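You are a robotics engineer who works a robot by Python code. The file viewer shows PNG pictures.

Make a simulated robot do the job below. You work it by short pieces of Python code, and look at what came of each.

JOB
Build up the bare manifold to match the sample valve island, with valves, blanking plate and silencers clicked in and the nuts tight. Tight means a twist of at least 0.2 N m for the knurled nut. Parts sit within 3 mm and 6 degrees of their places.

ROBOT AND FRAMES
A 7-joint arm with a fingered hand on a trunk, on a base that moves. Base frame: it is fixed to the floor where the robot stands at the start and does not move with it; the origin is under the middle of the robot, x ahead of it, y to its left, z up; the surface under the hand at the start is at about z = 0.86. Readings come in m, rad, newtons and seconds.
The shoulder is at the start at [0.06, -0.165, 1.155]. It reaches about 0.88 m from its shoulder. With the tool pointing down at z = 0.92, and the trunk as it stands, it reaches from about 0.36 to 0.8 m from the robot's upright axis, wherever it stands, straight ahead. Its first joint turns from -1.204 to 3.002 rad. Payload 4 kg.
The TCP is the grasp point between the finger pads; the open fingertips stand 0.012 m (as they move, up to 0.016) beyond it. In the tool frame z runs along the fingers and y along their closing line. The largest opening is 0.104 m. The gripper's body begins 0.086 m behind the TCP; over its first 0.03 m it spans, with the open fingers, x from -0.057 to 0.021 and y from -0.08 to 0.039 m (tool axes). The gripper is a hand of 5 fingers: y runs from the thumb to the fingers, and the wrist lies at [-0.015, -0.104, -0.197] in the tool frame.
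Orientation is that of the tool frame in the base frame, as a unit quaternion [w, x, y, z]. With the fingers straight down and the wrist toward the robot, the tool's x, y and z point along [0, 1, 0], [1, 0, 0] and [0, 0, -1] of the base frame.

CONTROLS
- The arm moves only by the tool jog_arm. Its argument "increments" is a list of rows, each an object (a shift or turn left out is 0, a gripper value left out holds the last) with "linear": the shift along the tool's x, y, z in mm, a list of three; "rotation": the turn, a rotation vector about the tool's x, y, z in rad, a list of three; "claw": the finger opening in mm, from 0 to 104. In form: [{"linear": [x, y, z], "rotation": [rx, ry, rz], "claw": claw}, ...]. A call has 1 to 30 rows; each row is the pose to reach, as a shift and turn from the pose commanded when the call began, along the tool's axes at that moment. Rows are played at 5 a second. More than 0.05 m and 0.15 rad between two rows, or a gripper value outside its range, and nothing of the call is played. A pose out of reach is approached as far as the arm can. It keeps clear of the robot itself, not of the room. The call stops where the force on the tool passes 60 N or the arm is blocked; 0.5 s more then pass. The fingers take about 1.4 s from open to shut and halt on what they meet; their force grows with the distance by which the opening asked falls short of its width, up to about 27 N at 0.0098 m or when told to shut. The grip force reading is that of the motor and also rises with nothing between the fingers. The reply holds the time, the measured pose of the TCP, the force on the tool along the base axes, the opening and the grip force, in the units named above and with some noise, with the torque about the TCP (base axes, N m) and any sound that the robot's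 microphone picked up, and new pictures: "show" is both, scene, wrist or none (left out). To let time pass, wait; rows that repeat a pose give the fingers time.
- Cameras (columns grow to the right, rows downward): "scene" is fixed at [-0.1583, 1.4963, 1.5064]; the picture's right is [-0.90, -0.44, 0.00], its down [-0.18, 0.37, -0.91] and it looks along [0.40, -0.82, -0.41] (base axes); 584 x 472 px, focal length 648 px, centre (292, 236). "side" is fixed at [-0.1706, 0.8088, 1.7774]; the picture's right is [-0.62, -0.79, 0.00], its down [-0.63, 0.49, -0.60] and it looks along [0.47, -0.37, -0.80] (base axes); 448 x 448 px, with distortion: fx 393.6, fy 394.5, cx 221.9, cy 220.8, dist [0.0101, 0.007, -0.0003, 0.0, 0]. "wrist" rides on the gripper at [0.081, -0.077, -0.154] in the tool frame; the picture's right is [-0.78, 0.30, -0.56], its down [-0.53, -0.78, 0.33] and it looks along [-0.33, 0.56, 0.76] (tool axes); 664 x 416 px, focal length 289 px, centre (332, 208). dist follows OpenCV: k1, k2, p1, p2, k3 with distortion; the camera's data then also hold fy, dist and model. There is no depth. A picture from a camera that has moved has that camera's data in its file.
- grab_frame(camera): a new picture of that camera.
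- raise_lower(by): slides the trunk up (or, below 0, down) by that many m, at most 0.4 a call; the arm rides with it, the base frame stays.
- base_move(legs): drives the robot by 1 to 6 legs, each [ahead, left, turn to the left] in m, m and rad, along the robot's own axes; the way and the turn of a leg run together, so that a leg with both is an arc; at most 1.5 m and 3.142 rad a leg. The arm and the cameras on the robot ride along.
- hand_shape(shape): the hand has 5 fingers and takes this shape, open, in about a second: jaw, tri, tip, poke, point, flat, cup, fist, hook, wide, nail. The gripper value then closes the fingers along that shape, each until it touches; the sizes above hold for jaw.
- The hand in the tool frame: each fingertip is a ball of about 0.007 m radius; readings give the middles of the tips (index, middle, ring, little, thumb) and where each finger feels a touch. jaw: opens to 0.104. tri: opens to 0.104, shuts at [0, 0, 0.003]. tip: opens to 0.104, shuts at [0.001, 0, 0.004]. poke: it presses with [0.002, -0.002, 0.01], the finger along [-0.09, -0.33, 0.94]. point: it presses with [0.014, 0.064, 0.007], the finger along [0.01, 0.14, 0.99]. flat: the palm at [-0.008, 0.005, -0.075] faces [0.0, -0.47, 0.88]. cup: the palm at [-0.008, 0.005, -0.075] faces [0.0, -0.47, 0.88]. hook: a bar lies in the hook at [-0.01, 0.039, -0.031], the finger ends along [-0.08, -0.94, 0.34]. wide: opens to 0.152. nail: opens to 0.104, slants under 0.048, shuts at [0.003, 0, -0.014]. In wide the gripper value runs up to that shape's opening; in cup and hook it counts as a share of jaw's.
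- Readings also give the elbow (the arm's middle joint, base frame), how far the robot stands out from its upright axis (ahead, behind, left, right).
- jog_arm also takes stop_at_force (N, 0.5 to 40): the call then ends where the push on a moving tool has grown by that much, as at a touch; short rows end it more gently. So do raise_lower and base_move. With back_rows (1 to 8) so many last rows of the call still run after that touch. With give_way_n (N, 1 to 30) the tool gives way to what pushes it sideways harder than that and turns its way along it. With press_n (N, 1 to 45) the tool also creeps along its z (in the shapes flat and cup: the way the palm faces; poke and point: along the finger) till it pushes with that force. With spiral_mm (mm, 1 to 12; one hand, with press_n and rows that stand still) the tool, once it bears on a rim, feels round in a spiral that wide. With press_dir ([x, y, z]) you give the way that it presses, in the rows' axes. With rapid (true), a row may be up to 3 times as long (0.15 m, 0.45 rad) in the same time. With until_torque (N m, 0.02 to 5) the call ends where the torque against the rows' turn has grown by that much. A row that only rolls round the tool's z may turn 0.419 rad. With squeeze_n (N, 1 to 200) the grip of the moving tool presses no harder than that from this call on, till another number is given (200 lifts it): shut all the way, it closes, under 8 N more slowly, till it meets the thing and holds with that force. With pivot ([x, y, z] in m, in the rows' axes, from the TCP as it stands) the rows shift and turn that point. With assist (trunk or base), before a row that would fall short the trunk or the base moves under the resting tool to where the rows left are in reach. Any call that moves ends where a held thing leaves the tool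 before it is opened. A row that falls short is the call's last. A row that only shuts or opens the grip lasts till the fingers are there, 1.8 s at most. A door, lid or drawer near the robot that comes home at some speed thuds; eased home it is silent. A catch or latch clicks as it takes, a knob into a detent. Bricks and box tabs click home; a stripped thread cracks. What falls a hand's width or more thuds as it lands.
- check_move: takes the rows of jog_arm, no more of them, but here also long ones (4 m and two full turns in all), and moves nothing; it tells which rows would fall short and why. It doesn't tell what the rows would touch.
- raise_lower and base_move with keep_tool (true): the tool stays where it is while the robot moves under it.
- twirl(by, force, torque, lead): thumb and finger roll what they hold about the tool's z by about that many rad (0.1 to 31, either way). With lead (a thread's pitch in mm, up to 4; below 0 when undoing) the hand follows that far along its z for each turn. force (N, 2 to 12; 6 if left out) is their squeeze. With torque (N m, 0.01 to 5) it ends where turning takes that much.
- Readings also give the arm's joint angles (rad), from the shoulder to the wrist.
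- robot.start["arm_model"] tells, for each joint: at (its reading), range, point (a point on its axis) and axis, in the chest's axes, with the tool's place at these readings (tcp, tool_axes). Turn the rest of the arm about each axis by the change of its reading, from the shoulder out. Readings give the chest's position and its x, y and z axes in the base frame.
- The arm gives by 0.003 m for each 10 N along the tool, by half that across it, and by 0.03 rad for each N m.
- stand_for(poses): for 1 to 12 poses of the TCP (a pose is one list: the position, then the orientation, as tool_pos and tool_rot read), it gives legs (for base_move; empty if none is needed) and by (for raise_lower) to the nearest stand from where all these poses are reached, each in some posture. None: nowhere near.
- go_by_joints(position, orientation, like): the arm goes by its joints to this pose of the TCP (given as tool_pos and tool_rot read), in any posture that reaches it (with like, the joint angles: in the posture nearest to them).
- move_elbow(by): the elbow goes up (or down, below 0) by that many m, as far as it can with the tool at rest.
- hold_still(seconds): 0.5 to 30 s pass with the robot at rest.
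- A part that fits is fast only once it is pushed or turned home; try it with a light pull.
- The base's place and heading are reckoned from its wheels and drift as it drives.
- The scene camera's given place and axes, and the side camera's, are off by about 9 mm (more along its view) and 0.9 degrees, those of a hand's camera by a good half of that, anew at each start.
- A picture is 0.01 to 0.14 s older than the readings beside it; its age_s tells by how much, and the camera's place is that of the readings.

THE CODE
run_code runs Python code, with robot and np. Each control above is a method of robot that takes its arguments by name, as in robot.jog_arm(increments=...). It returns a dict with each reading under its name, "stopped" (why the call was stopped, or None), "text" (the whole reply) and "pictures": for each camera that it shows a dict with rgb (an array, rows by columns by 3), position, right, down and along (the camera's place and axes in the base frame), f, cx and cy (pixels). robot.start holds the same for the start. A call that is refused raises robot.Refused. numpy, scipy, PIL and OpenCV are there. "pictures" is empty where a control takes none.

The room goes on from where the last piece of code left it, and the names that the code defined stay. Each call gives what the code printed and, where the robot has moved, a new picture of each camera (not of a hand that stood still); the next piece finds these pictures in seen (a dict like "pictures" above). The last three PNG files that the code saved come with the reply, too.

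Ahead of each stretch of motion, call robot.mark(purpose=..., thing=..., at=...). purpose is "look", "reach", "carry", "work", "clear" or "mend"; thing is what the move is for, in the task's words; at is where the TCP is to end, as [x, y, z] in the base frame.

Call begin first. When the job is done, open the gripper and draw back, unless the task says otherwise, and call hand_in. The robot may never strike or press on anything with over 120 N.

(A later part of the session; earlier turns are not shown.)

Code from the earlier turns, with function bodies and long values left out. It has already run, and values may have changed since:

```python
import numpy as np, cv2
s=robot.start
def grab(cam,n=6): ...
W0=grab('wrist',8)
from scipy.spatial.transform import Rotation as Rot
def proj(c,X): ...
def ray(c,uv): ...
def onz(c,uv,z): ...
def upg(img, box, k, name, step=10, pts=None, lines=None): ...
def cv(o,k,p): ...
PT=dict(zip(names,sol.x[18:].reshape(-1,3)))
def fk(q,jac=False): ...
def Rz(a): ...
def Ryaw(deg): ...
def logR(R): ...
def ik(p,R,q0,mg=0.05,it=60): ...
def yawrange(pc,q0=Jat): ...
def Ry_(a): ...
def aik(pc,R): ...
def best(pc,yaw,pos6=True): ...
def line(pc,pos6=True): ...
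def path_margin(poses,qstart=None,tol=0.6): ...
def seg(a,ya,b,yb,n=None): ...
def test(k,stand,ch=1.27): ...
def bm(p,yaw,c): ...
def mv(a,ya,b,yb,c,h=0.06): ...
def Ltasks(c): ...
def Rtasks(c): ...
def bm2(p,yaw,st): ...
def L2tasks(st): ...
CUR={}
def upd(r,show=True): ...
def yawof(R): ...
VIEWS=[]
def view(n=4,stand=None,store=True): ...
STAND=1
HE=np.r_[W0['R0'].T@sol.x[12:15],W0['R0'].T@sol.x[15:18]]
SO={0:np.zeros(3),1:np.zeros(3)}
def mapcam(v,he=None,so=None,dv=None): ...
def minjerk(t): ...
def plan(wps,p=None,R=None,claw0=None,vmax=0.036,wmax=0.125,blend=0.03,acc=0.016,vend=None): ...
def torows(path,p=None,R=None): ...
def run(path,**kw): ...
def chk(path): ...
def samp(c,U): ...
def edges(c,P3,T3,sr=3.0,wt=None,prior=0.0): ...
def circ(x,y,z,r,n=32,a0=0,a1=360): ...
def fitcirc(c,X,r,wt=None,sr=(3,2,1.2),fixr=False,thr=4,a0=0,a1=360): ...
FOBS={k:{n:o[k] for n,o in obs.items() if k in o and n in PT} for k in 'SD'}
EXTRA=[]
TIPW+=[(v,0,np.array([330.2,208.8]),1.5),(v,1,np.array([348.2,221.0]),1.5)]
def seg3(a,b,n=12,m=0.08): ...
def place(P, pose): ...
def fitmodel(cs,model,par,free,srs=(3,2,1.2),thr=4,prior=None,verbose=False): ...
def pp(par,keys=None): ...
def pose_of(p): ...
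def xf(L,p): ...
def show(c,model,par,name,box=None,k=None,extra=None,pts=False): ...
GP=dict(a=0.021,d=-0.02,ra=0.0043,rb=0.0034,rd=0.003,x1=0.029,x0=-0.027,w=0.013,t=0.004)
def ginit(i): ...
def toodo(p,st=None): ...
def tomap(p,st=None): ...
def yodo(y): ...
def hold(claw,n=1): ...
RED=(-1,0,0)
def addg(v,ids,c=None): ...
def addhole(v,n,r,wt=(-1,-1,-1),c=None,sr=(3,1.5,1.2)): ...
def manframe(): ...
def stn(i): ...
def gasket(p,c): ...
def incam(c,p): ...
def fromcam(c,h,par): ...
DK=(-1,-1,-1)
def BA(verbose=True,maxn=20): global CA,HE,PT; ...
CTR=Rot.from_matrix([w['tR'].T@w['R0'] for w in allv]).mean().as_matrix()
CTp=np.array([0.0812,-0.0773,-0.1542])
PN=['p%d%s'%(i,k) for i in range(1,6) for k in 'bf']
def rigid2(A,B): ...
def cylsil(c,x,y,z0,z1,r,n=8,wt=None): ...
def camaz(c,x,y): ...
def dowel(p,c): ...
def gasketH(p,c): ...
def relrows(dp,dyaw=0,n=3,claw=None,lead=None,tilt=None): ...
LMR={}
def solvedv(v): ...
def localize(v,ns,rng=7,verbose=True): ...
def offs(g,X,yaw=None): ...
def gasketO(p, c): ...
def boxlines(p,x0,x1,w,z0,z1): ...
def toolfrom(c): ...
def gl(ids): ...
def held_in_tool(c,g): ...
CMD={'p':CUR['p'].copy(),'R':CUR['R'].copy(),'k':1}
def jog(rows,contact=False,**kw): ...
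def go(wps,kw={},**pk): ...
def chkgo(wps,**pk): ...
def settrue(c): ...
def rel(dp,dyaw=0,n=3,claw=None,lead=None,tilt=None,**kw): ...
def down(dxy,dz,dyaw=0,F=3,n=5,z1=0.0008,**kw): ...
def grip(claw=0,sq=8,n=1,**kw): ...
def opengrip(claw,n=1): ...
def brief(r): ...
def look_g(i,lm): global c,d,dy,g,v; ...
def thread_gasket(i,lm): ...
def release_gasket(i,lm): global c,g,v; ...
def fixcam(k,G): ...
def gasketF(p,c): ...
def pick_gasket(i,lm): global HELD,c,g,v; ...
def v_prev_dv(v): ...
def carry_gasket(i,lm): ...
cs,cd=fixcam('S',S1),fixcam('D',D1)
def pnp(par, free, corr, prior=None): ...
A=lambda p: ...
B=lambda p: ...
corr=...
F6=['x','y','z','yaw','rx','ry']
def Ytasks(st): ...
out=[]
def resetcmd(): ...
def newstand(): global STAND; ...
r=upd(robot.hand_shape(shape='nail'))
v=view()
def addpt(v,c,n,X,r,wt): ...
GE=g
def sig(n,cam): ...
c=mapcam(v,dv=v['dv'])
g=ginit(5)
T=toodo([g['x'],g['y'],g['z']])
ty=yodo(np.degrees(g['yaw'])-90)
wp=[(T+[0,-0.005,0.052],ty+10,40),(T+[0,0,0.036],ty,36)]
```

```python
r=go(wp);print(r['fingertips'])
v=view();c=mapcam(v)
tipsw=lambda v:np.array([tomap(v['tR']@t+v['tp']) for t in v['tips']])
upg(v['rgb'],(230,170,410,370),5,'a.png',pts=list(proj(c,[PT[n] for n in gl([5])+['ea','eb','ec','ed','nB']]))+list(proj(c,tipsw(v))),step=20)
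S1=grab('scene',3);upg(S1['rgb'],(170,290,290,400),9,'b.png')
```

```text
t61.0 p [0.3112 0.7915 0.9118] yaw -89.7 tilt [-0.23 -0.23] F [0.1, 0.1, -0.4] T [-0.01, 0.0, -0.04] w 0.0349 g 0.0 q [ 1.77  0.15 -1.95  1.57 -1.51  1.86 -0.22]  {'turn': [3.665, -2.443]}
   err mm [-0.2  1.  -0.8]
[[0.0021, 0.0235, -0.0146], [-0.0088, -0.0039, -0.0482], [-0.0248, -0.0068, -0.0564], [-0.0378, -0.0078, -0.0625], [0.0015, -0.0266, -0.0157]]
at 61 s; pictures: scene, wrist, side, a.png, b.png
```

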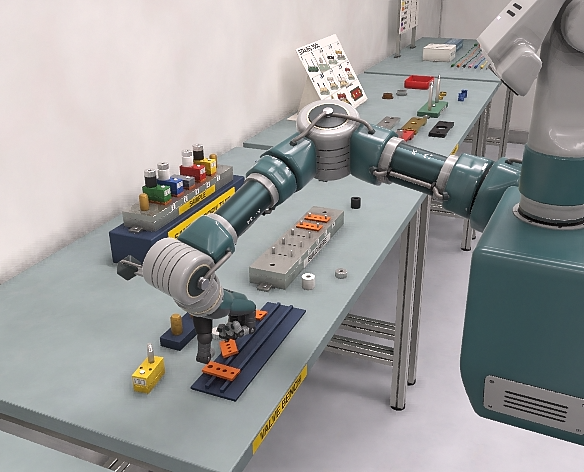

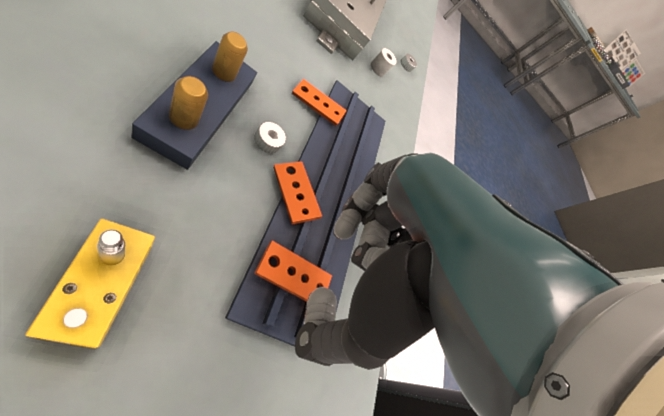

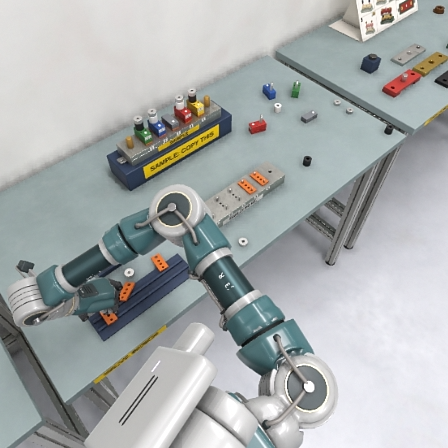

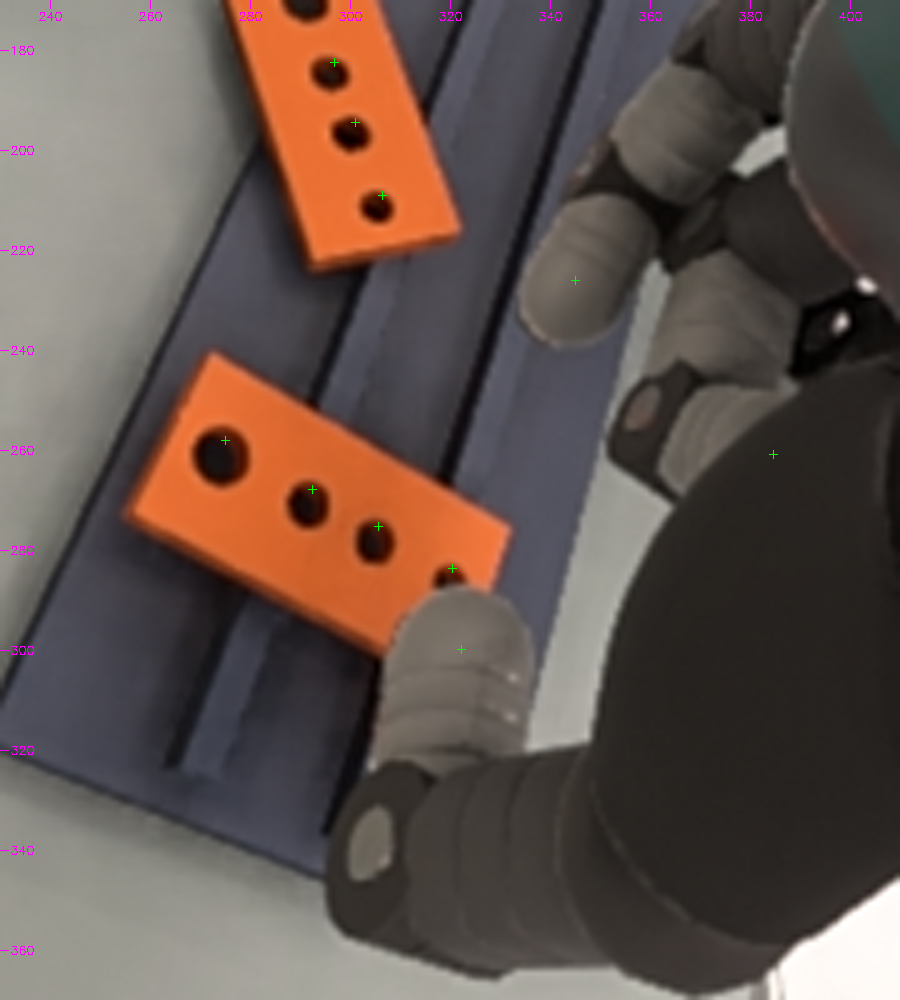

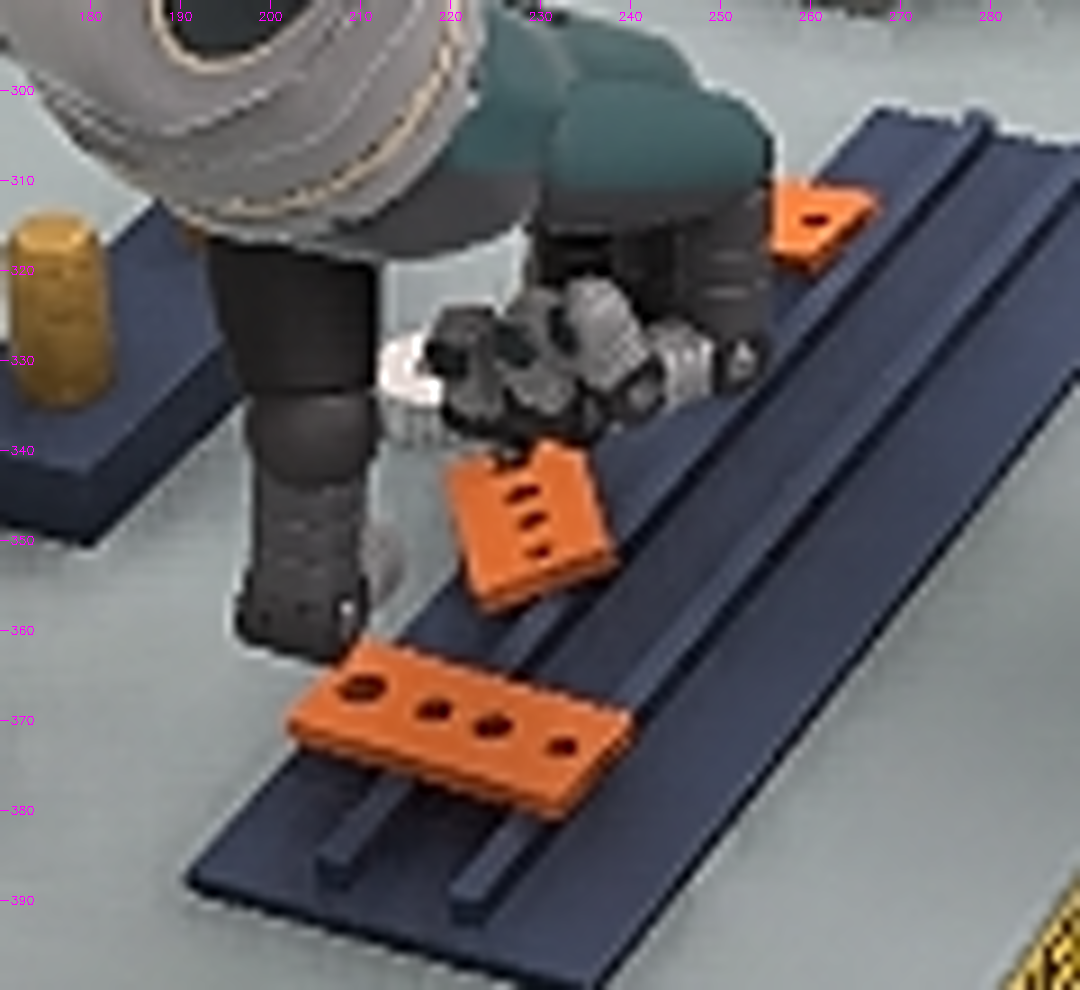

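```python
c=localize(v,['g5a','g5b','g5c','ea','eb','ec','ed','nB','yh1','yh2']);VY4=v
TIPW+=[(v,0,cv((230,170),5,(570,296)),1.5),(v,4,cv((230,170),5,(461,660)),2.0)]
BA();MC,MY,pit=manframe();c=mapcam(v,dv=v['dv']);settrue(c)
def toolcam(v):
    return {'f':v['f'],'cx':v['cx'],'cy':v['cy'],'position':CTp+CTR@HE[:3],'R':CTR@Rot.from_rotvec(HE[3:6]).as_matrix(),'avg':v['avg'],'rgb':v['rgb']}
tc=toolcam(v)
def onx(c,uv,x):
    d=ray(c,uv);return c['position']+d*(x-c['position'][0])/d[0]
print('thumb IP',onx(tc,(304,338.6),0.0105),'ball',onx(tc,cv((230,170),5,(461,660)),0.0015))
print('index DIP',onx(tc,(348,203),0.0085),'ball',onx(tc,cv((230,170),5,(570,296)),0.002))
print('jaw: thumb IP',onx(tc,cv((250,140),4,(177,828)),0.009),'nail',onx(tc,cv((250,140),4,(102,957)),0.005),onx(tc,cv((250,140),4,(173,968)),-0.005), s['fingertips'][4])
for vv,i,uv,sg in TIPW: print(i,np.round(proj(tc,vv['tips'][i])[0]-uv,1),end=' ')
```

```text
loc ['g5a', 'g5b', 'g5c', 'ed', 'yh1', 'yh2'] rms 0.24 dv [ 0.7 -2.   0.6 -0.4 -1.5  0.1]
cost 111 dof 609 HE [ 5.6 -2.2  1.1  3.5 -2.3  6.1] +- [0.5 0.6 0.9 1.6 1.4 1.2]
SO {0: array([0., 0., 0.]), 1: array([-0.4, -6.3, -0.6]), 2: array([-1. , -7.4, -1.1])}
rms [0.1, 0.11, 0.04, 0.04, 0.04, 0.03, 0.03, 0.03, 0.05, 0.04, 0.02, 0.03, 0.03, 0.03, 0.04, 0.03, 0.02, 0.04, 0.05, 0.04, 0.04, 0.04, 0.04, 0.03]
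dv [[-0.4, 0.0, -0.1, -0.0, -0.1, -0.1], [0.2, 0.0, -0.1, -0.0, 0.0, -0.1], [-0.1, 0.7, -0.4, 0.5, 0.1, -0.3], [0.1, -0.7, 0.2, -0.1, -0.0, 0.3]]
z {'man': 0.8962, 'gas': 0.8771, 'nut': 0.8721, 'coil': 0.8845, 'dot': 0.8922, 'st': 0.9245, 'tray': 0.8643, 'sil': 0.9127}
   true-reading [-0.1  0.5  0.4] true-cmd [-0.3  1.2 -0.2] [0.14 0.02 0.03]
thumb IP [ 0.0105 -0.049  -0.0259] ball [ 0.0015 -0.026  -0.015 ]
index DIP [ 0.0085  0.0383 -0.0197] ball [ 0.002   0.0234 -0.0135]
jaw: thumb IP [ 0.009  -0.0525 -0.0159] nail [ 0.005  -0.0672  0.0006] [-0.005  -0.0654  0.0002] [-0.0002, -0.0594, 0.002]
0 [0.7 1.8] 1 [-0.2  0.4] 2 [-1.   2.1] 4 [ 2.  -1.4] 0 [1.3 0.6] 1 [-1.1 -0. ] 0 [ 0.9 -0.7] 4 [0.3 0.9]
at 61 s; pictures: none, as the robot has not moved
```

```python
g=ginit(5);G5=g;gc=np.array([g['x'],g['y'],g['z']])+Rz(g['yaw'])@[0.002,0,0]
ty=yodo(np.degrees(g['yaw'])-90)
mid=np.array([0.0018,-0.0015,-0.015])
T=toodo(gc+[0,0,0.013])-Ryaw(ty)@mid;print(T,CUR['p'])
rel(T-CUR['p'],ty-yawof(CUR['R']),n=4,lead=3)
r=down([0,0],0.014,F=2.5,n=5,z1=0.002);print(r['fingertips'])
v=view();c=localize(v,['g5a','g5b','g5c','ea','eb','ec','ed','nB','yh1','yh2']);settrue(c)
print('gasket in tool',held_in_tool(c,G5))
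upg(v['rgb'],(250,180,410,370),5,'a.png',step=20)
```

```text
[0.3117 0.7903 0.8751] [0.3111 0.792  0.9122]
t62.2 p [0.3112 0.7894 0.8745] yaw -89.7 tilt [-0.23 -0.12] F [0.1, -0.1, -0.2] T [-0.02, -0.03, 0.01] w 0.0361 g 0.1 q [ 1.7   0.14 -1.99  1.55 -1.56  1.81 -0.21]  {'turn': [3.491, -2.443]}
   asked [  0.6  -1.7 -37.1] moved [  0.1  -2.6 -37.7]
t64.0 p [0.3104 0.7886 0.866 ] yaw -89.7 tilt [-0.23 -0.23] F [0.9, -0.6, 1.5] T [-0.04, 0.01, 0.02] w 0.0362 g 0.0 q [ 1.69  0.13 -2.    1.54 -1.57  1.8  -0.21] STOP:stopped in row 6: the force on the tool changed by as much as was asked; the commanded pose now lies on the row's line, as far along as the tool got {'touch': [[0.005, 0.0214, -0.0072], None, None, None, None], 'turn': [3.491, -2.443]}
   asked [  0.   0. -14.] moved [-0.8 -0.8 -8.5]
[[0.0015, 0.025, -0.0137], [-0.0087, -0.0042, -0.0465], [-0.0242, -0.0067, -0.0551], [-0.0361, -0.0085, -0.0624], [0.0017, -0.0258, -0.0147]]
loc ['g5a', 'g5b', 'g5c', 'yh1', 'yh2'] rms 0.05 dv [ 0.4  0.8 -0.4  0.  -0.  -0.5]
   true-reading [ 1.3  1.3 -0.5] true-cmd [ 1.3  1.3 -0.5] [ 0.15 -0.01  0.  ]
gasket in tool (array([-0.0003, -0.002 , -0.0116]), np.float64(90.03151308534243))
at 64 s; pictures: scene, wrist, side, a.png
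```

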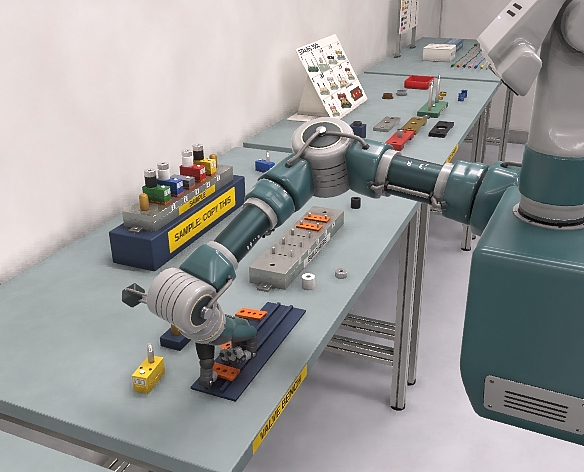

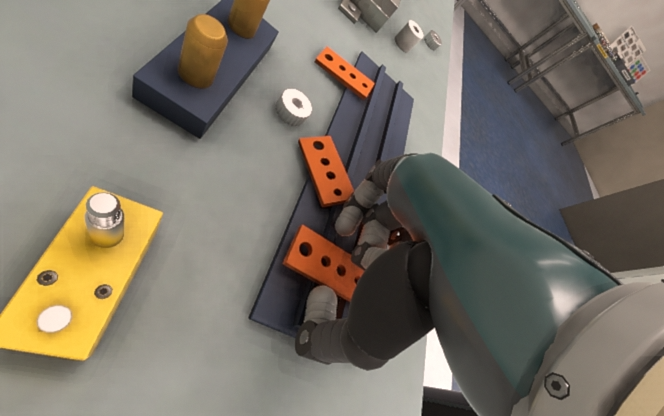

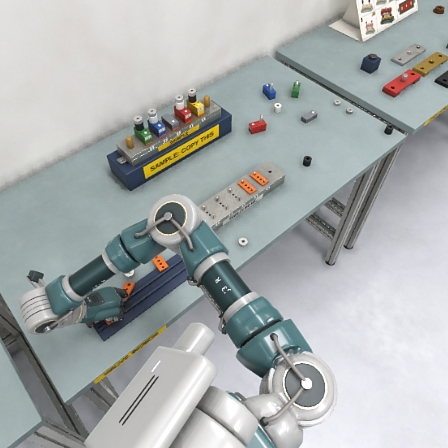

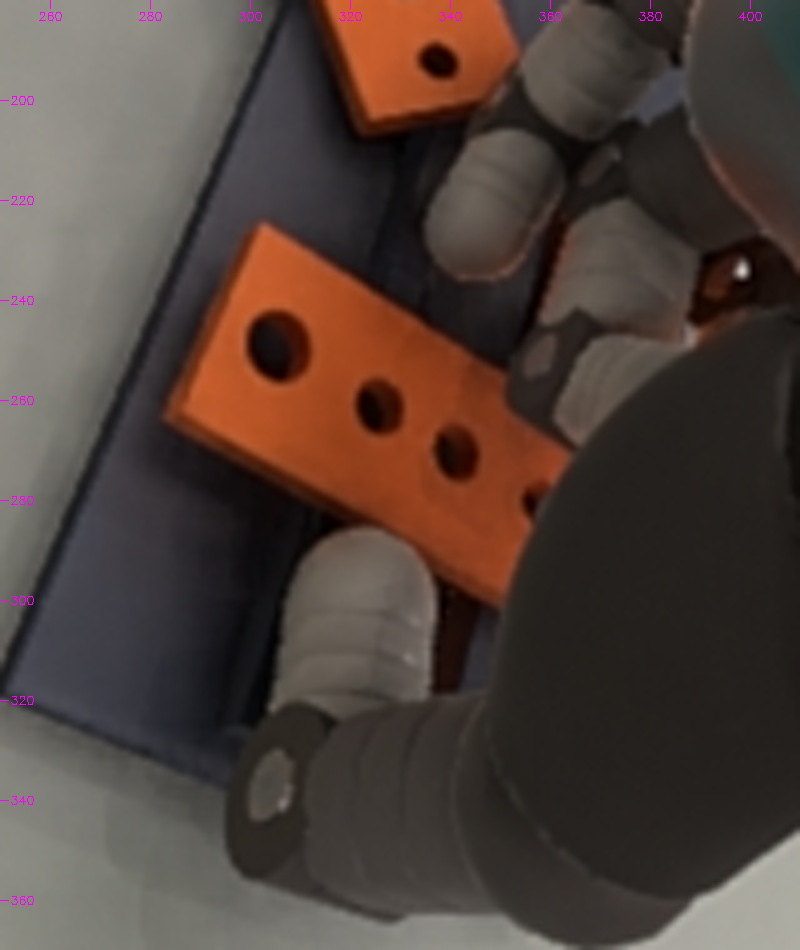

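```python
r=jog([{'linear':[0,0,0]}]*2,press_n=3);print(r['fingertips'])
r=jog([{'linear':[0,0,0],'claw':0}]*2,press_n=3,squeeze_n=5);print(r['fingertips'])
v=view();c=localize(v,['ea','eb','ec','ed','nB','yh1','yh2','cwA']);settrue(c)
upg(v['rgb'],(250,180,410,370),5,'a.png',step=20)
S1=grab('scene',3);upg(S1['rgb'],(180,330,270,400),12,'b.png')
```

```text
t64.5 p [0.3103 0.7885 0.8664] yaw -89.7 tilt [-0.23 -0.23] F [-2.2, -0.9, 4.5] T [-0.08, -0.01, -0.04] w 0.0351 g 0.0 q [ 1.69  0.13 -2.    1.54 -1.57  1.8  -0.21]  {'mean force': [0.32, -0.91, 2.48], 'touch': [[0.0049, 0.0219, -0.0059], None, None, None, None], 'turn': [3.491, -2.443]}
[[0.0015, 0.025, -0.0137], [-0.0087, -0.0042, -0.0465], [-0.0242, -0.0067, -0.0551], [-0.0361, -0.0085, -0.0624], [0.0017, -0.0258, -0.0147]]
t65.8 p [0.311  0.7897 0.8653] yaw -89.7 tilt [-0.23 -0.12] F [-1.1, -0.1, 4.8] T [-0.01, -0.05, -0.03] w 0.0216 g 5.1 q [ 1.69  0.13 -2.    1.54 -1.57  1.8  -0.21]  {'mean force': [-0.27, 0.01, 3.02], 'touch': [[0.0015, 0.0123, -0.0093], None, None, None, [0.0012, -0.0136, -0.0099]], 'turn': [3.491, -2.443]}
[[0.003, 0.018, -0.0141], [-0.0092, -0.0039, -0.0518], [-0.0244, -0.0074, -0.0578], [-0.0358, -0.0077, -0.0649], [0.0029, -0.0199, -0.0145]]
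loc ['cwA'] rms 0.01 dv [ 0.5 -0.  -0.2  0.3  0.   0.7]
   true-reading [-0.1  0.2 -0.3] true-cmd [-0.1  0.2 -0.3] [0.18 0.   0.07]
at 66 s; pictures: scene, wrist, side, a.png, b.png
```

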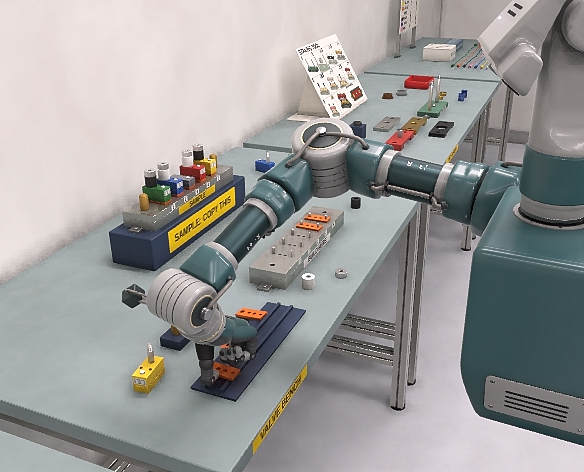

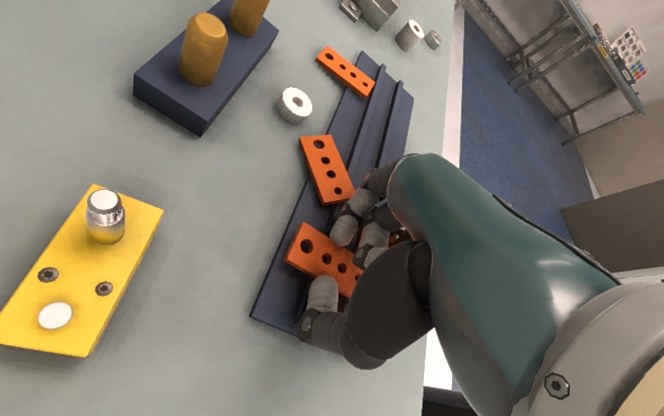

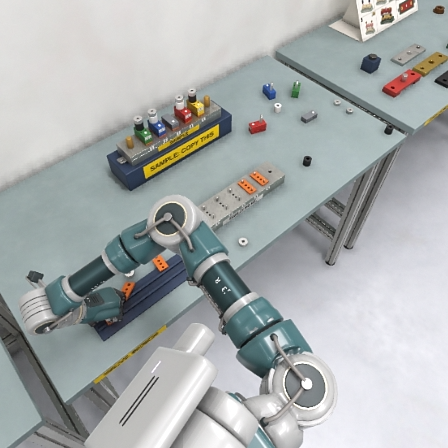

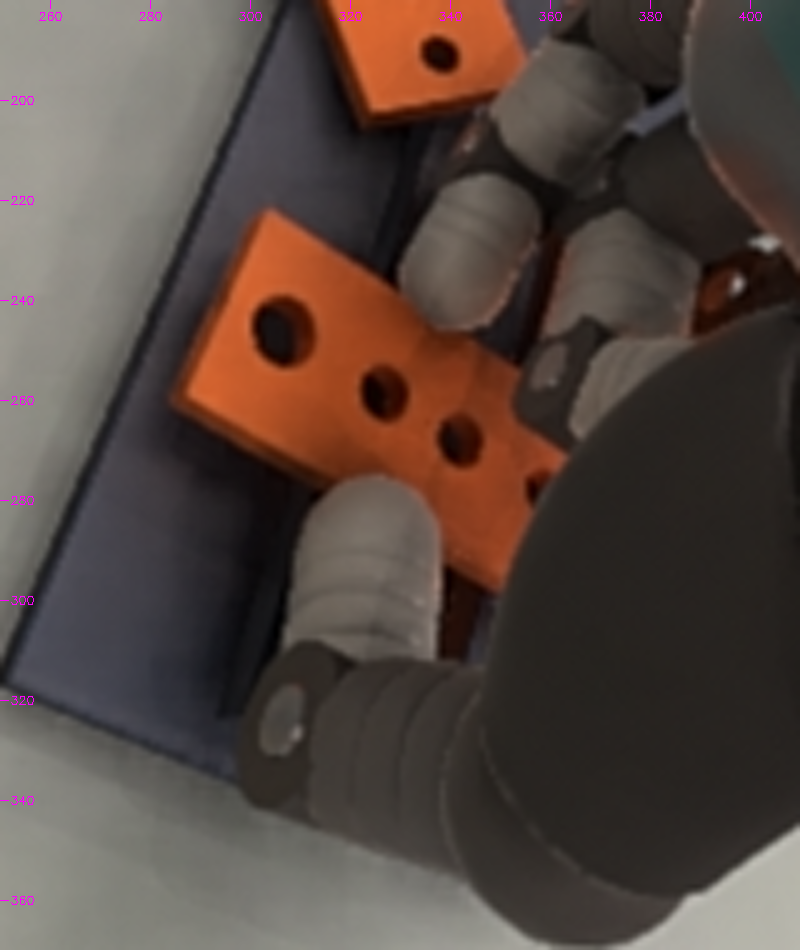

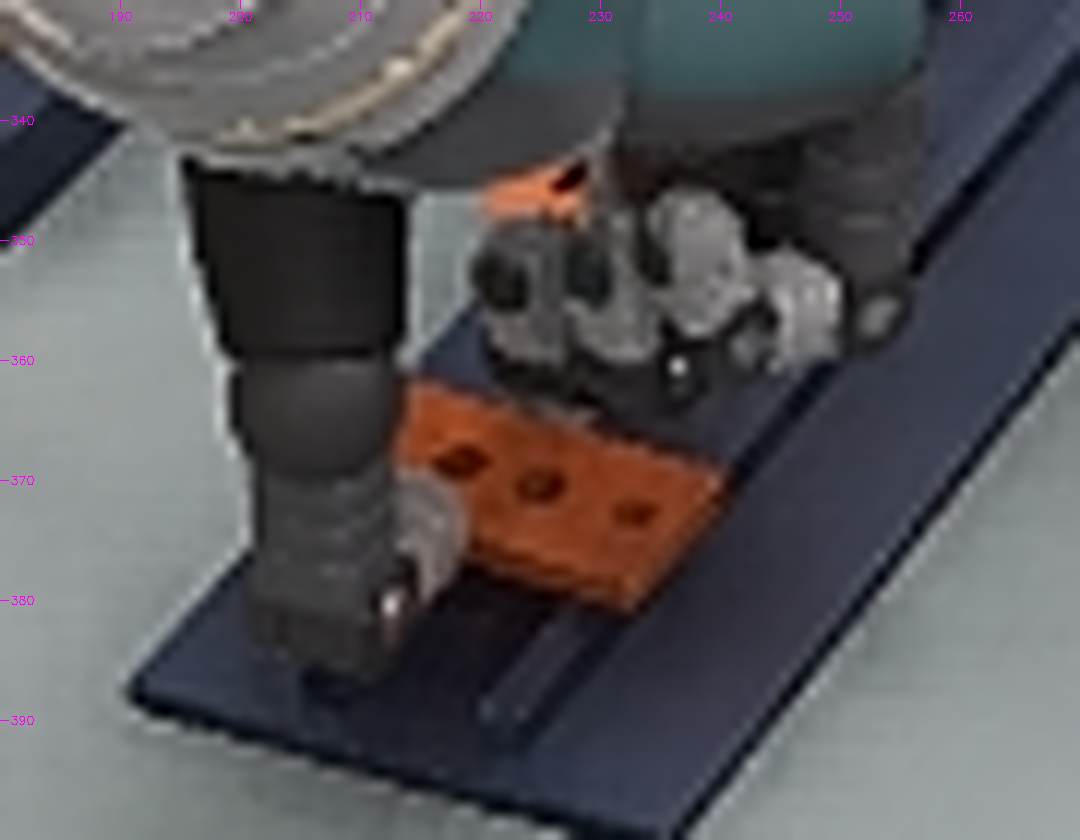

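```python
def lift(h,step=0.008,**kw):
    n=max(1,int(round(h/step)));return jog([{'linear':[float(x) for x in CUR['R'].T@[0,0,h*1000*(i+1)/n]]} for i in range(n)],**kw)
c=mapcam(v,dv=v_prev_dv(v))
def gasket3(p,c):
    # what the hand camera sees of a gasket pinched across its width
    L=[circ(p['a'],0,0,p['ra'],24)+(RED,),circ(0.006,0,0,p['rb'],20)+(RED,),circ(-0.006,0,0,p['rb'],20)+(RED,)]
    w=p['w'];x1=p['x1']
    L+=[seg3((x1,-w,0),(x1,w,0),14)+((1,0,0),),seg3((x1,w,0),(0.011,w,0),10)+((1,0,0),),seg3((0.011,-w,0),(x1,-w,0),10)+((1,0,0),)]
    return xf(L,p)
g=fitmodel(c,gasket3,dict(G5,rx=0,ry=0),['x','y','yaw'],srs=(4,2,1.2));pp(g,F6)
g_=fitmodel(c,gasket3,g,F6,srs=(2,1.2));pp(g_,F6)
HELD=incam(c,g);print(held_in_tool(c,g));V_A=v
robot.mark(purpose='carry',thing='gasket',at=[float(x) for x in toodo(stn(3))])
r=lift(0.016);print(r['fingertips'])
v=view();c=localize(v,['ea','eb','ec','ed','nB','yh1','yh2','cwA']);settrue(c)
g=fitmodel(c,gasket3,fromcam(c,HELD,GP),F6,srs=(4,2,1.2));pp(g,F6);print(held_in_tool(c,g))
show(c,gasket3,g,'a.png',box=(250,180,410,370),k=5)
```

```text
{'x': 311.06, 'y': 782.75, 'z': 877.11, 'yaw': -0.23, 'rx': 0.0, 'ry': 0.0} rms 0.19 n 98 {'x': 0.04, 'y': 0.05, 'yaw': 0.17}
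{'x': 311.6, 'y': 783.38, 'z': 878.35, 'yaw': -0.19, 'rx': 0.36, 'ry': -0.13} rms 0.12 n 98 {'x': 0.28, 'y': 0.29, 'z': 0.56, 'yaw': 0.27, 'rx': 0.58, 'ry': 0.55}
(array([-0.0002, -0.0002, -0.0116]), np.float64(89.48345418072523))
t66.6 p [0.3099 0.7895 0.8798] yaw -89.5 tilt [-0.12  0.11] F [0.3, 0.3, 1.1] T [-0.05, 0.01, 0.02] w 0.0206 g 5.2 q [ 1.71  0.14 -1.98  1.56 -1.55  1.82 -0.22]  {'touch': [[0.0, 0.0124, -0.0097], None, None, None, [-0.0003, -0.0147, -0.0093]], 'turn': [3.491, -2.443]}
[[0.0031, 0.0171, -0.0137], [-0.0088, -0.0033, -0.0575], [-0.0247, -0.0062, -0.0627], [-0.0352, -0.0063, -0.0696], [0.0018, -0.0196, -0.0147]]
loc ['nB', 'cwA', 'yh1', 'yh2'] rms 0.10 dv [ 0.1  0.8  0.6 -0.7  1.3 -1.7]
   true-reading [ 1.1  1.1 -0. ] true-cmd [ 0.3  0.9 -1. ] [0.22 0.06 0.03]
{'x': 310.97, 'y': 783.81, 'z': 891.18, 'yaw': 0.2, 'rx': -0.57, 'ry': 4.43} rms 0.12 n 98 {'x': 0.27, 'y': 0.28, 'z': 0.54, 'yaw': 0.29, 'rx': 0.67, 'ry': 0.65}
(array([ 0.0005, -0.0005, -0.0114]), np.float64(89.87636522978747))
at 67 s; pictures: scene, wrist, side, a.png
```

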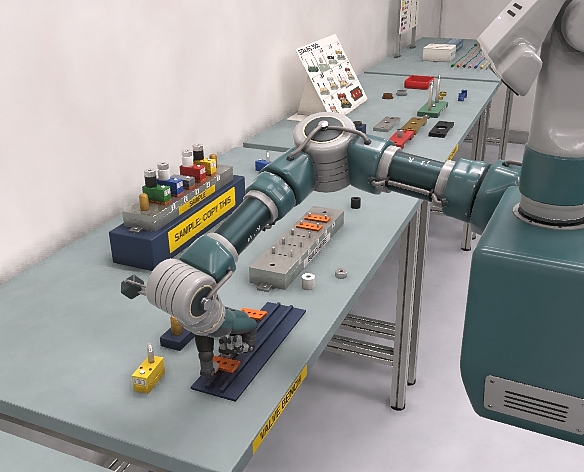

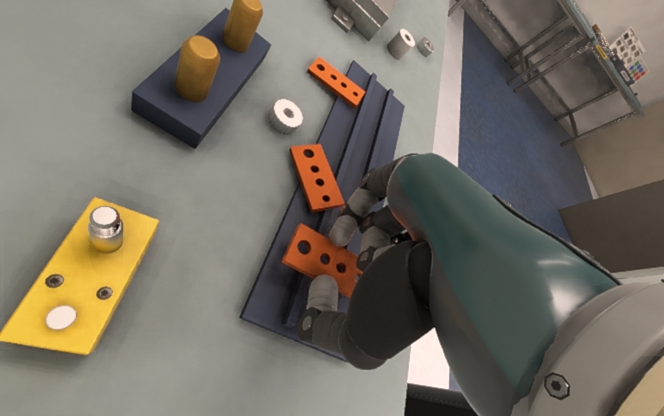

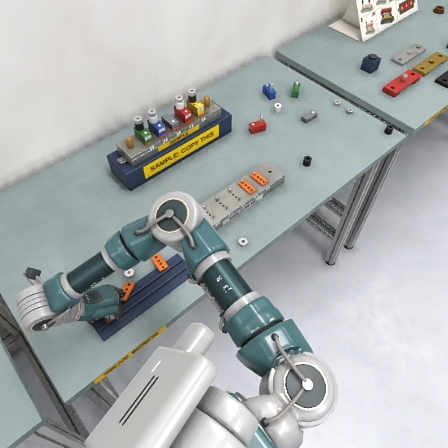

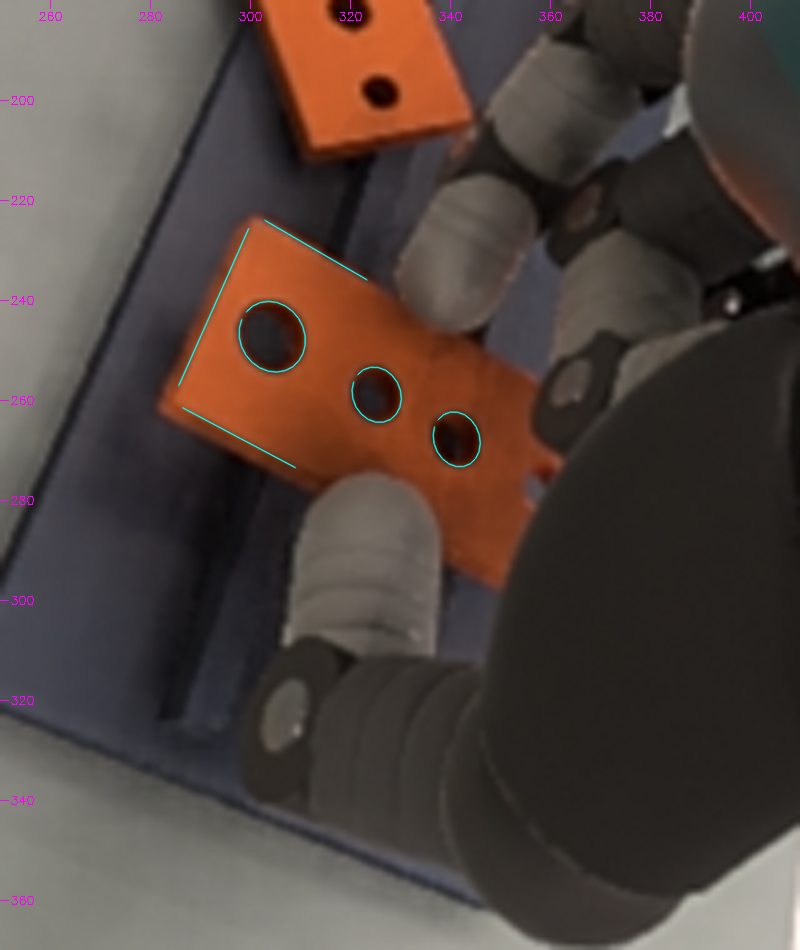

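```python
def intool(c,g):
    p,R=toolfrom(c);_,Rg=place(np.zeros((1,3)),pose_of(g));return R.T@(pose_of(g)[:3]-p),R.T@Rg
HELD=incam(c,g);H1=HELD
r=lift(0.024,0.012)
v=view();c=localize(v,['ea','eb','ec','ed','nB','yh1','yh2','cwA']);settrue(c)
g=fitmodel(c,gasket3,fromcam(c,HELD,GP),F6,srs=(4,2,1.2));pp(g,F6);print(held_in_tool(c,g));HELD=incam(c,g)
print((HELD[0]-H1[0])*1000,np.degrees(logR(HELD[1]@H1[1].T)))
```

```text
t67.5 p [0.3116 0.788  0.9044] yaw -89.5 tilt [-0.11 -0.  ] F [-1.0, 0.3, 0.1] T [-0.02, 0.01, 0.0] w 0.0204 g 4.4 q [ 1.75  0.15 -1.96  1.57 -1.52  1.85 -0.23]  {'touch': [[-0.0005, 0.0122, -0.0091], None, None, None, [0.0001, -0.0143, -0.0089]], 'turn': [3.665, -2.443]}
loc ['ed', 'nB', 'yh2', 'cwA', 'yh1'] rms 0.05 dv [ 0.2  0.8 -0.   0.4  0.4 -1. ]
   true-reading [ 0.2  1.1 -0.1] true-cmd [ 0.7 -0.5 -0. ] [ 0.24  0.06 -0.02]
{'x': 311.8, 'y': 782.35, 'z': 915.79, 'yaw': 0.07, 'rx': -0.03, 'ry': 4.58} rms 0.15 n 91 {'x': 0.38, 'y': 0.38, 'z': 0.75, 'yaw': 0.36, 'rx': 0.87, 'ry': 0.8}
(array([ 0.0005, -0.0005, -0.0115]), np.float64(89.79306754191317))
[ 0.0064  0.0046 -0.1211] [-0.5159 -0.1213 -0.1852]
at 67 s; pictures: scene, wrist, side
```

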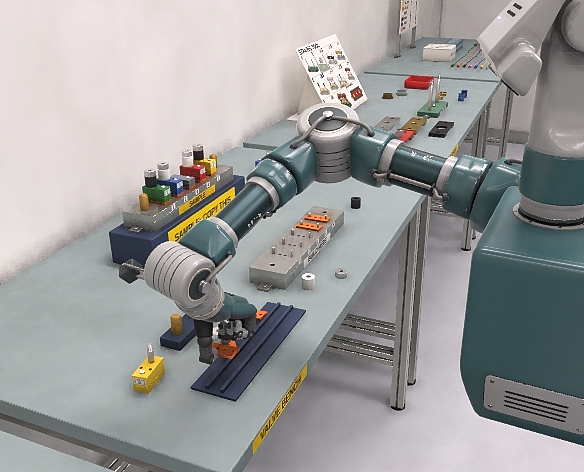

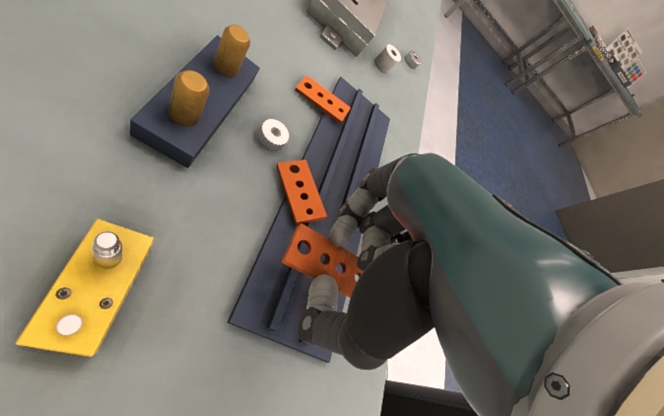

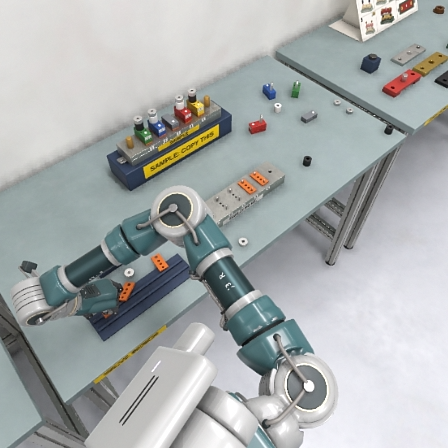

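```python
_plan0=plan
def plan(wps,p=None,R=None,tilt1=None,**k):
    out=_plan0(wps,p=p,R=R,**k)
    if tilt1 is None: return out
    n=len(out);return [(w[0],Rot.from_rotvec(np.array(tilt1)*min(1,(i+1)/max(1,n-2))).as_matrix()@w[1],w[2],w[3]) for i,w in enumerate(out)]
def target_for(c,g,X,yawg,near):
    """tool pose (odometry) that puts the held part level at map point X with map yaw yawg"""
    o,Ri=intool(c,g);RT=Rz(yawg-SO[STAND][2])@Ri.T;y=yawof(RT);y=near+((y-near+180)%360-180)
    return toodo(X)-RT@o,y,logR(RT@Ryaw(y).T)
g['rx']=g['rx']*0.5
T,ty,tl=target_for(c,g,stn(3)+[0,0,0.025],MY,-88);print(T,ty,np.degrees(tl))
a=CUR['p'];wp=[(np.r_[a[:2]+(T-a)[:2]*0.2,0.924],ty),(np.r_[T[:2],0.926],ty),(T,ty)]
r=go(wp,tilt1=tl,blend=0.02,acc=0.010,vmax=0.032)
v=view();c=mapcam(v)
upg(v['rgb'],(200,100,440,400),4,'a.png',pts=proj(c,[PT[n] for n in PN]),step=20)
```

```text
[0.3932 0.3219 0.9097] -87.40883558679215 [ 0.3183 -4.3623 -0.0046]
t72.3 p [0.3939 0.3225 0.9091] yaw -87.1 tilt [4.46 0.46] F [0.2, -0.5, -0.4] T [-0.01, 0.01, 0.01] w 0.0204 g 5.3 q [ 1.86  1.03 -2.15  1.41 -2.01  1.42 -1.14]  {'touch': [[0.0003, 0.0117, -0.009], None, None, None, [0.0002, -0.0133, -0.0077]], 'turn': [1.222, -1.396]}
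   err mm [ 0.7  0.6 -0.6]
at 72 s; pictures: scene, wrist, side, a.png
```

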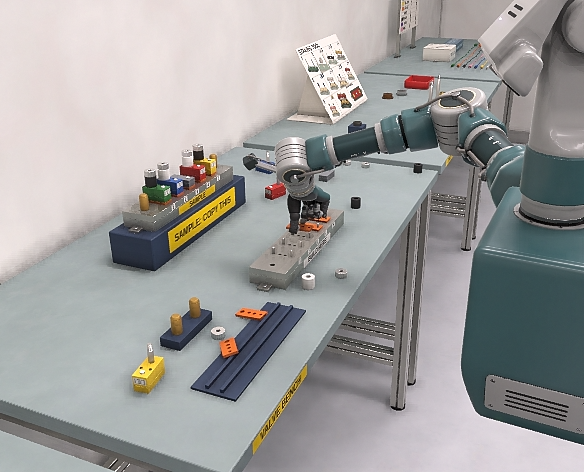

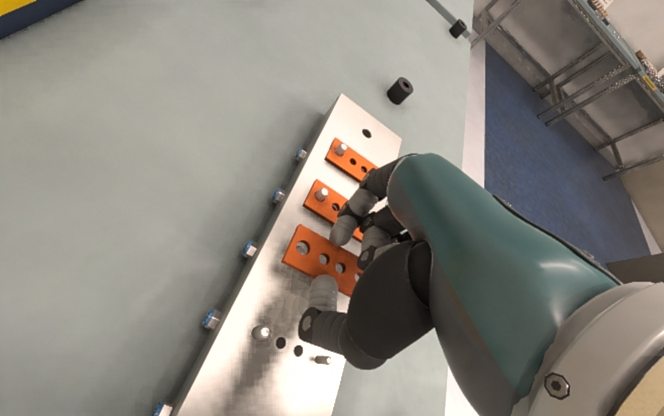

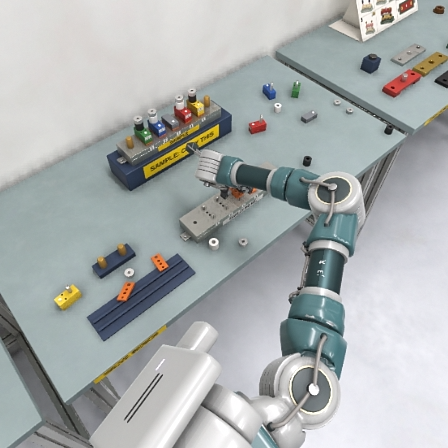

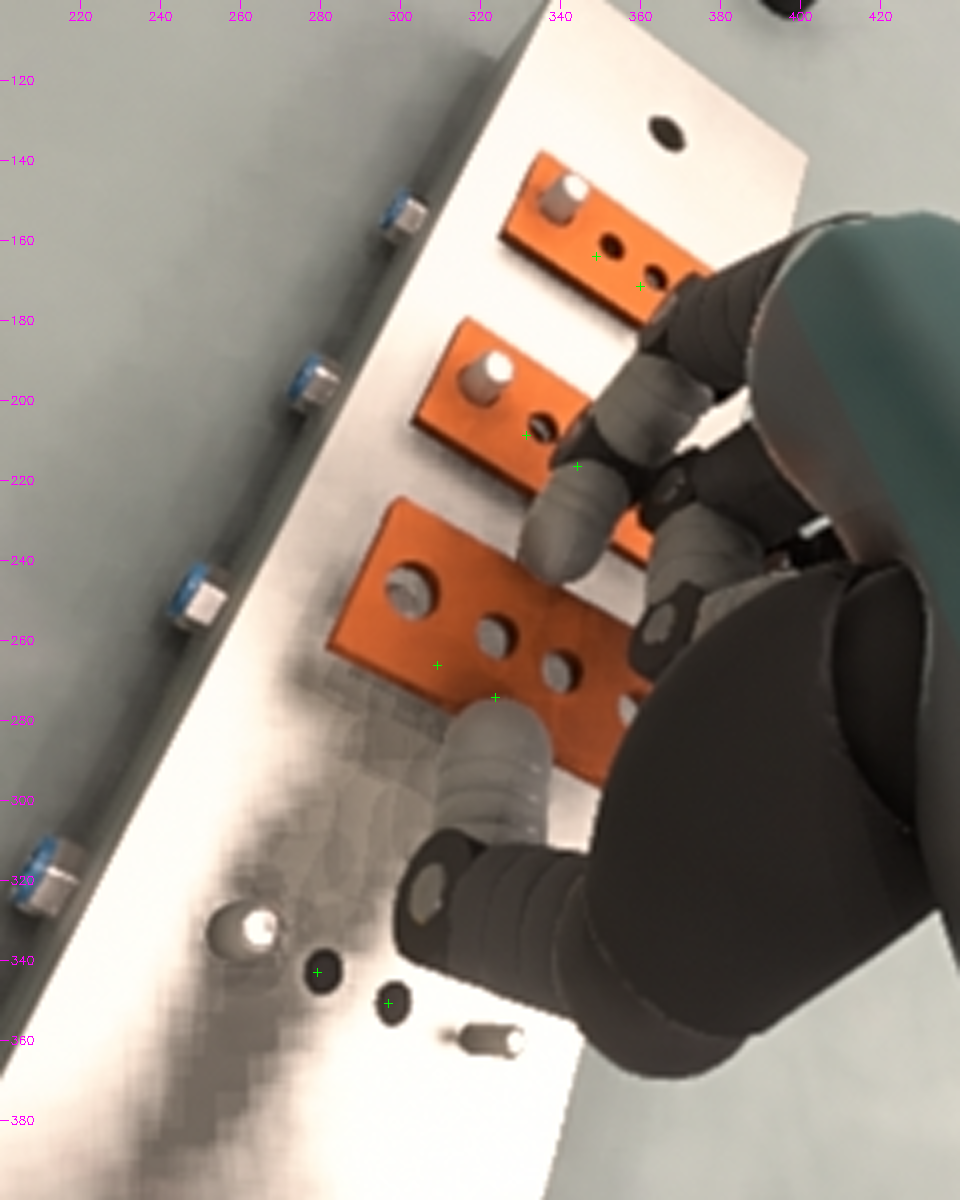

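```python
f=fitcirc(c,onz(c,cv((200,100),4,(667,134)),PT['hR'][2]),0.0045,wt=DK);print(f,PT['hR'])
LMR['hR']=LMR['hL']=(round(f[1],4),DK)
for n,p in(('p2b',(323,972)),('p2f',(394,1003)),('hR',(667,134))):
    f=fitcirc(c,onz(c,cv((200,100),4,p),PT[n][2]),LMR[n][0],wt=DK);v['obs'][n]=proj(c,f[0])[0]
v['obs']['mFR']=cv((200,100),4,(808,158))
for k in 'SD': FOBS[k].pop('hR',None)
W0['obs'].pop('hR',None)
EXTRA.append((lambda X:np.r_[np.cross(np.r_[(X[1]+X[2]-X[3]-X[4])[:2]/0.4,0],np.r_[(X[0]-(X[3]+X[4])/2)[:2],0])[2]/0.0002],['hR','p1b','p1f','p5b','p5f']))
BA();MC,MY,pit=manframe();print('hR',Rz(MY).T@(PT['hR']-MC))
c=mapcam(v,dv=v['dv'])
# manifold top edges from the earlier, well localized views
def medge(p,c):
    L=[]
    if 'b' in p['_e']: L.append(seg3((p['xb'],p['_y0'],0),(p['xb'],p['_y1'],0),25,0)+(None,))
    if 'f' in p['_e']: L.append(seg3((p['xf'],p['_y1'],0),(p['xf'],p['_y0'],0),25,0)+(None,))
    if 'r' in p['_e']: L.append(seg3((-0.035,p['yr'],0),(0.035,p['yr'],0),15,0)+(None,))
    return xf(L,p)
M0=dict(x=MC[0],y=MC[1],z=MC[2],yaw=MY,xb=0.04,xf=-0.04,yr=-0.175)
for w in [w for w in VIEWS if 'p3b' in w['obs'] and w['stand']==1][::3]:
    pp(fitmodel(mapcam(w,dv=w['dv']),medge,dict(M0,_e='bf',_y0=0.0,_y1=0.06),['xb','xf']),['xb','xf'])
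m=fitmodel(c,medge,dict(M0,_e='br',_y0=-0.16,_y1=0.07),['xb','yr']);pp(m,['xb','yr'])
g=fitmodel(c,gasket3,fromcam(c,HELD,GP),F6,srs=(3,2,1.2));d,dy=offs(g,stn(3));H2=incam(c,g);print((H2[0]-HELD[0])*1000,np.degrees(logR(H2[1]@HELD[1].T)))
show(c,gasket3,g,'a.png',box=(250,180,410,370),k=5)
```

```text
(array([0.3982, 0.168 , 0.8962]), np.float64(0.004990101608988771), np.float64(0.11890785026748919), np.float64(1.0)) [0.3996 0.1667 0.8962]
cost 123 dof 642 HE [ 5.3 -1.9  0.8  4.3 -1.1  6.7] +- [0.5 0.5 0.8 1.2 1.2 1.1]
SO {0: array([0., 0., 0.]), 1: array([ 0.1, -6.3, -1. ]), 2: array([-0.8, -7.2, -2.3])}
rms [0.14, 0.11, 0.04, 0.04, 0.04, 0.03, 0.03, 0.03, 0.05, 0.04, 0.03, 0.02, 0.03, 0.03, 0.05, 0.03, 0.03, 0.04, 0.05, 0.04, 0.04, 0.04, 0.04, 0.03, 0.04, 0.03, 0.05, 0.03, 0.18]
dv [[0.4, 0.0, -0.2, 0.4, 0.0, 0.6], [-0.3, 0.2, 0.3, -0.5, 0.2, -0.8], [-0.1, 0.2, -0.2, 0.6, -0.0, -0.2], [0.6, -0.1, 0.1, -1.0, -0.0, -2.1]]
z {'man': 0.8963, 'gas': 0.8773, 'nut': 0.8723, 'coil': 0.8848, 'dot': 0.8924, 'st': 0.9247, 'tray': 0.8645, 'sil': 0.9129}
hR [ 0.0002 -0.1476 -0.    ]
{'xb': 40.62, 'xf': -38.97} rms 0.08 n 46 {'xb': 0.05, 'xf': 0.03}
{'xb': 40.66, 'xf': -38.96} rms 0.07 n 44 {'xb': 0.05, 'xf': 0.03}
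{'xb': 40.63, 'xf': -39.01} rms 0.12 n 50 {'xb': 0.05, 'xf': 0.03}
{'xb': 40.38, 'yr': -174.35} rms 0.18 n 40 {'xb': 0.06, 'yr': 0.15}
   off mm [ 0.57  0.86 22.93] yaw 0.07 tilt [-1.4  1.6] rms 0.23 n 84
[-0.2321  0.2119  1.2593] [ 0.5599  2.0784 -0.6449]
at 72 s; pictures: a.png
```

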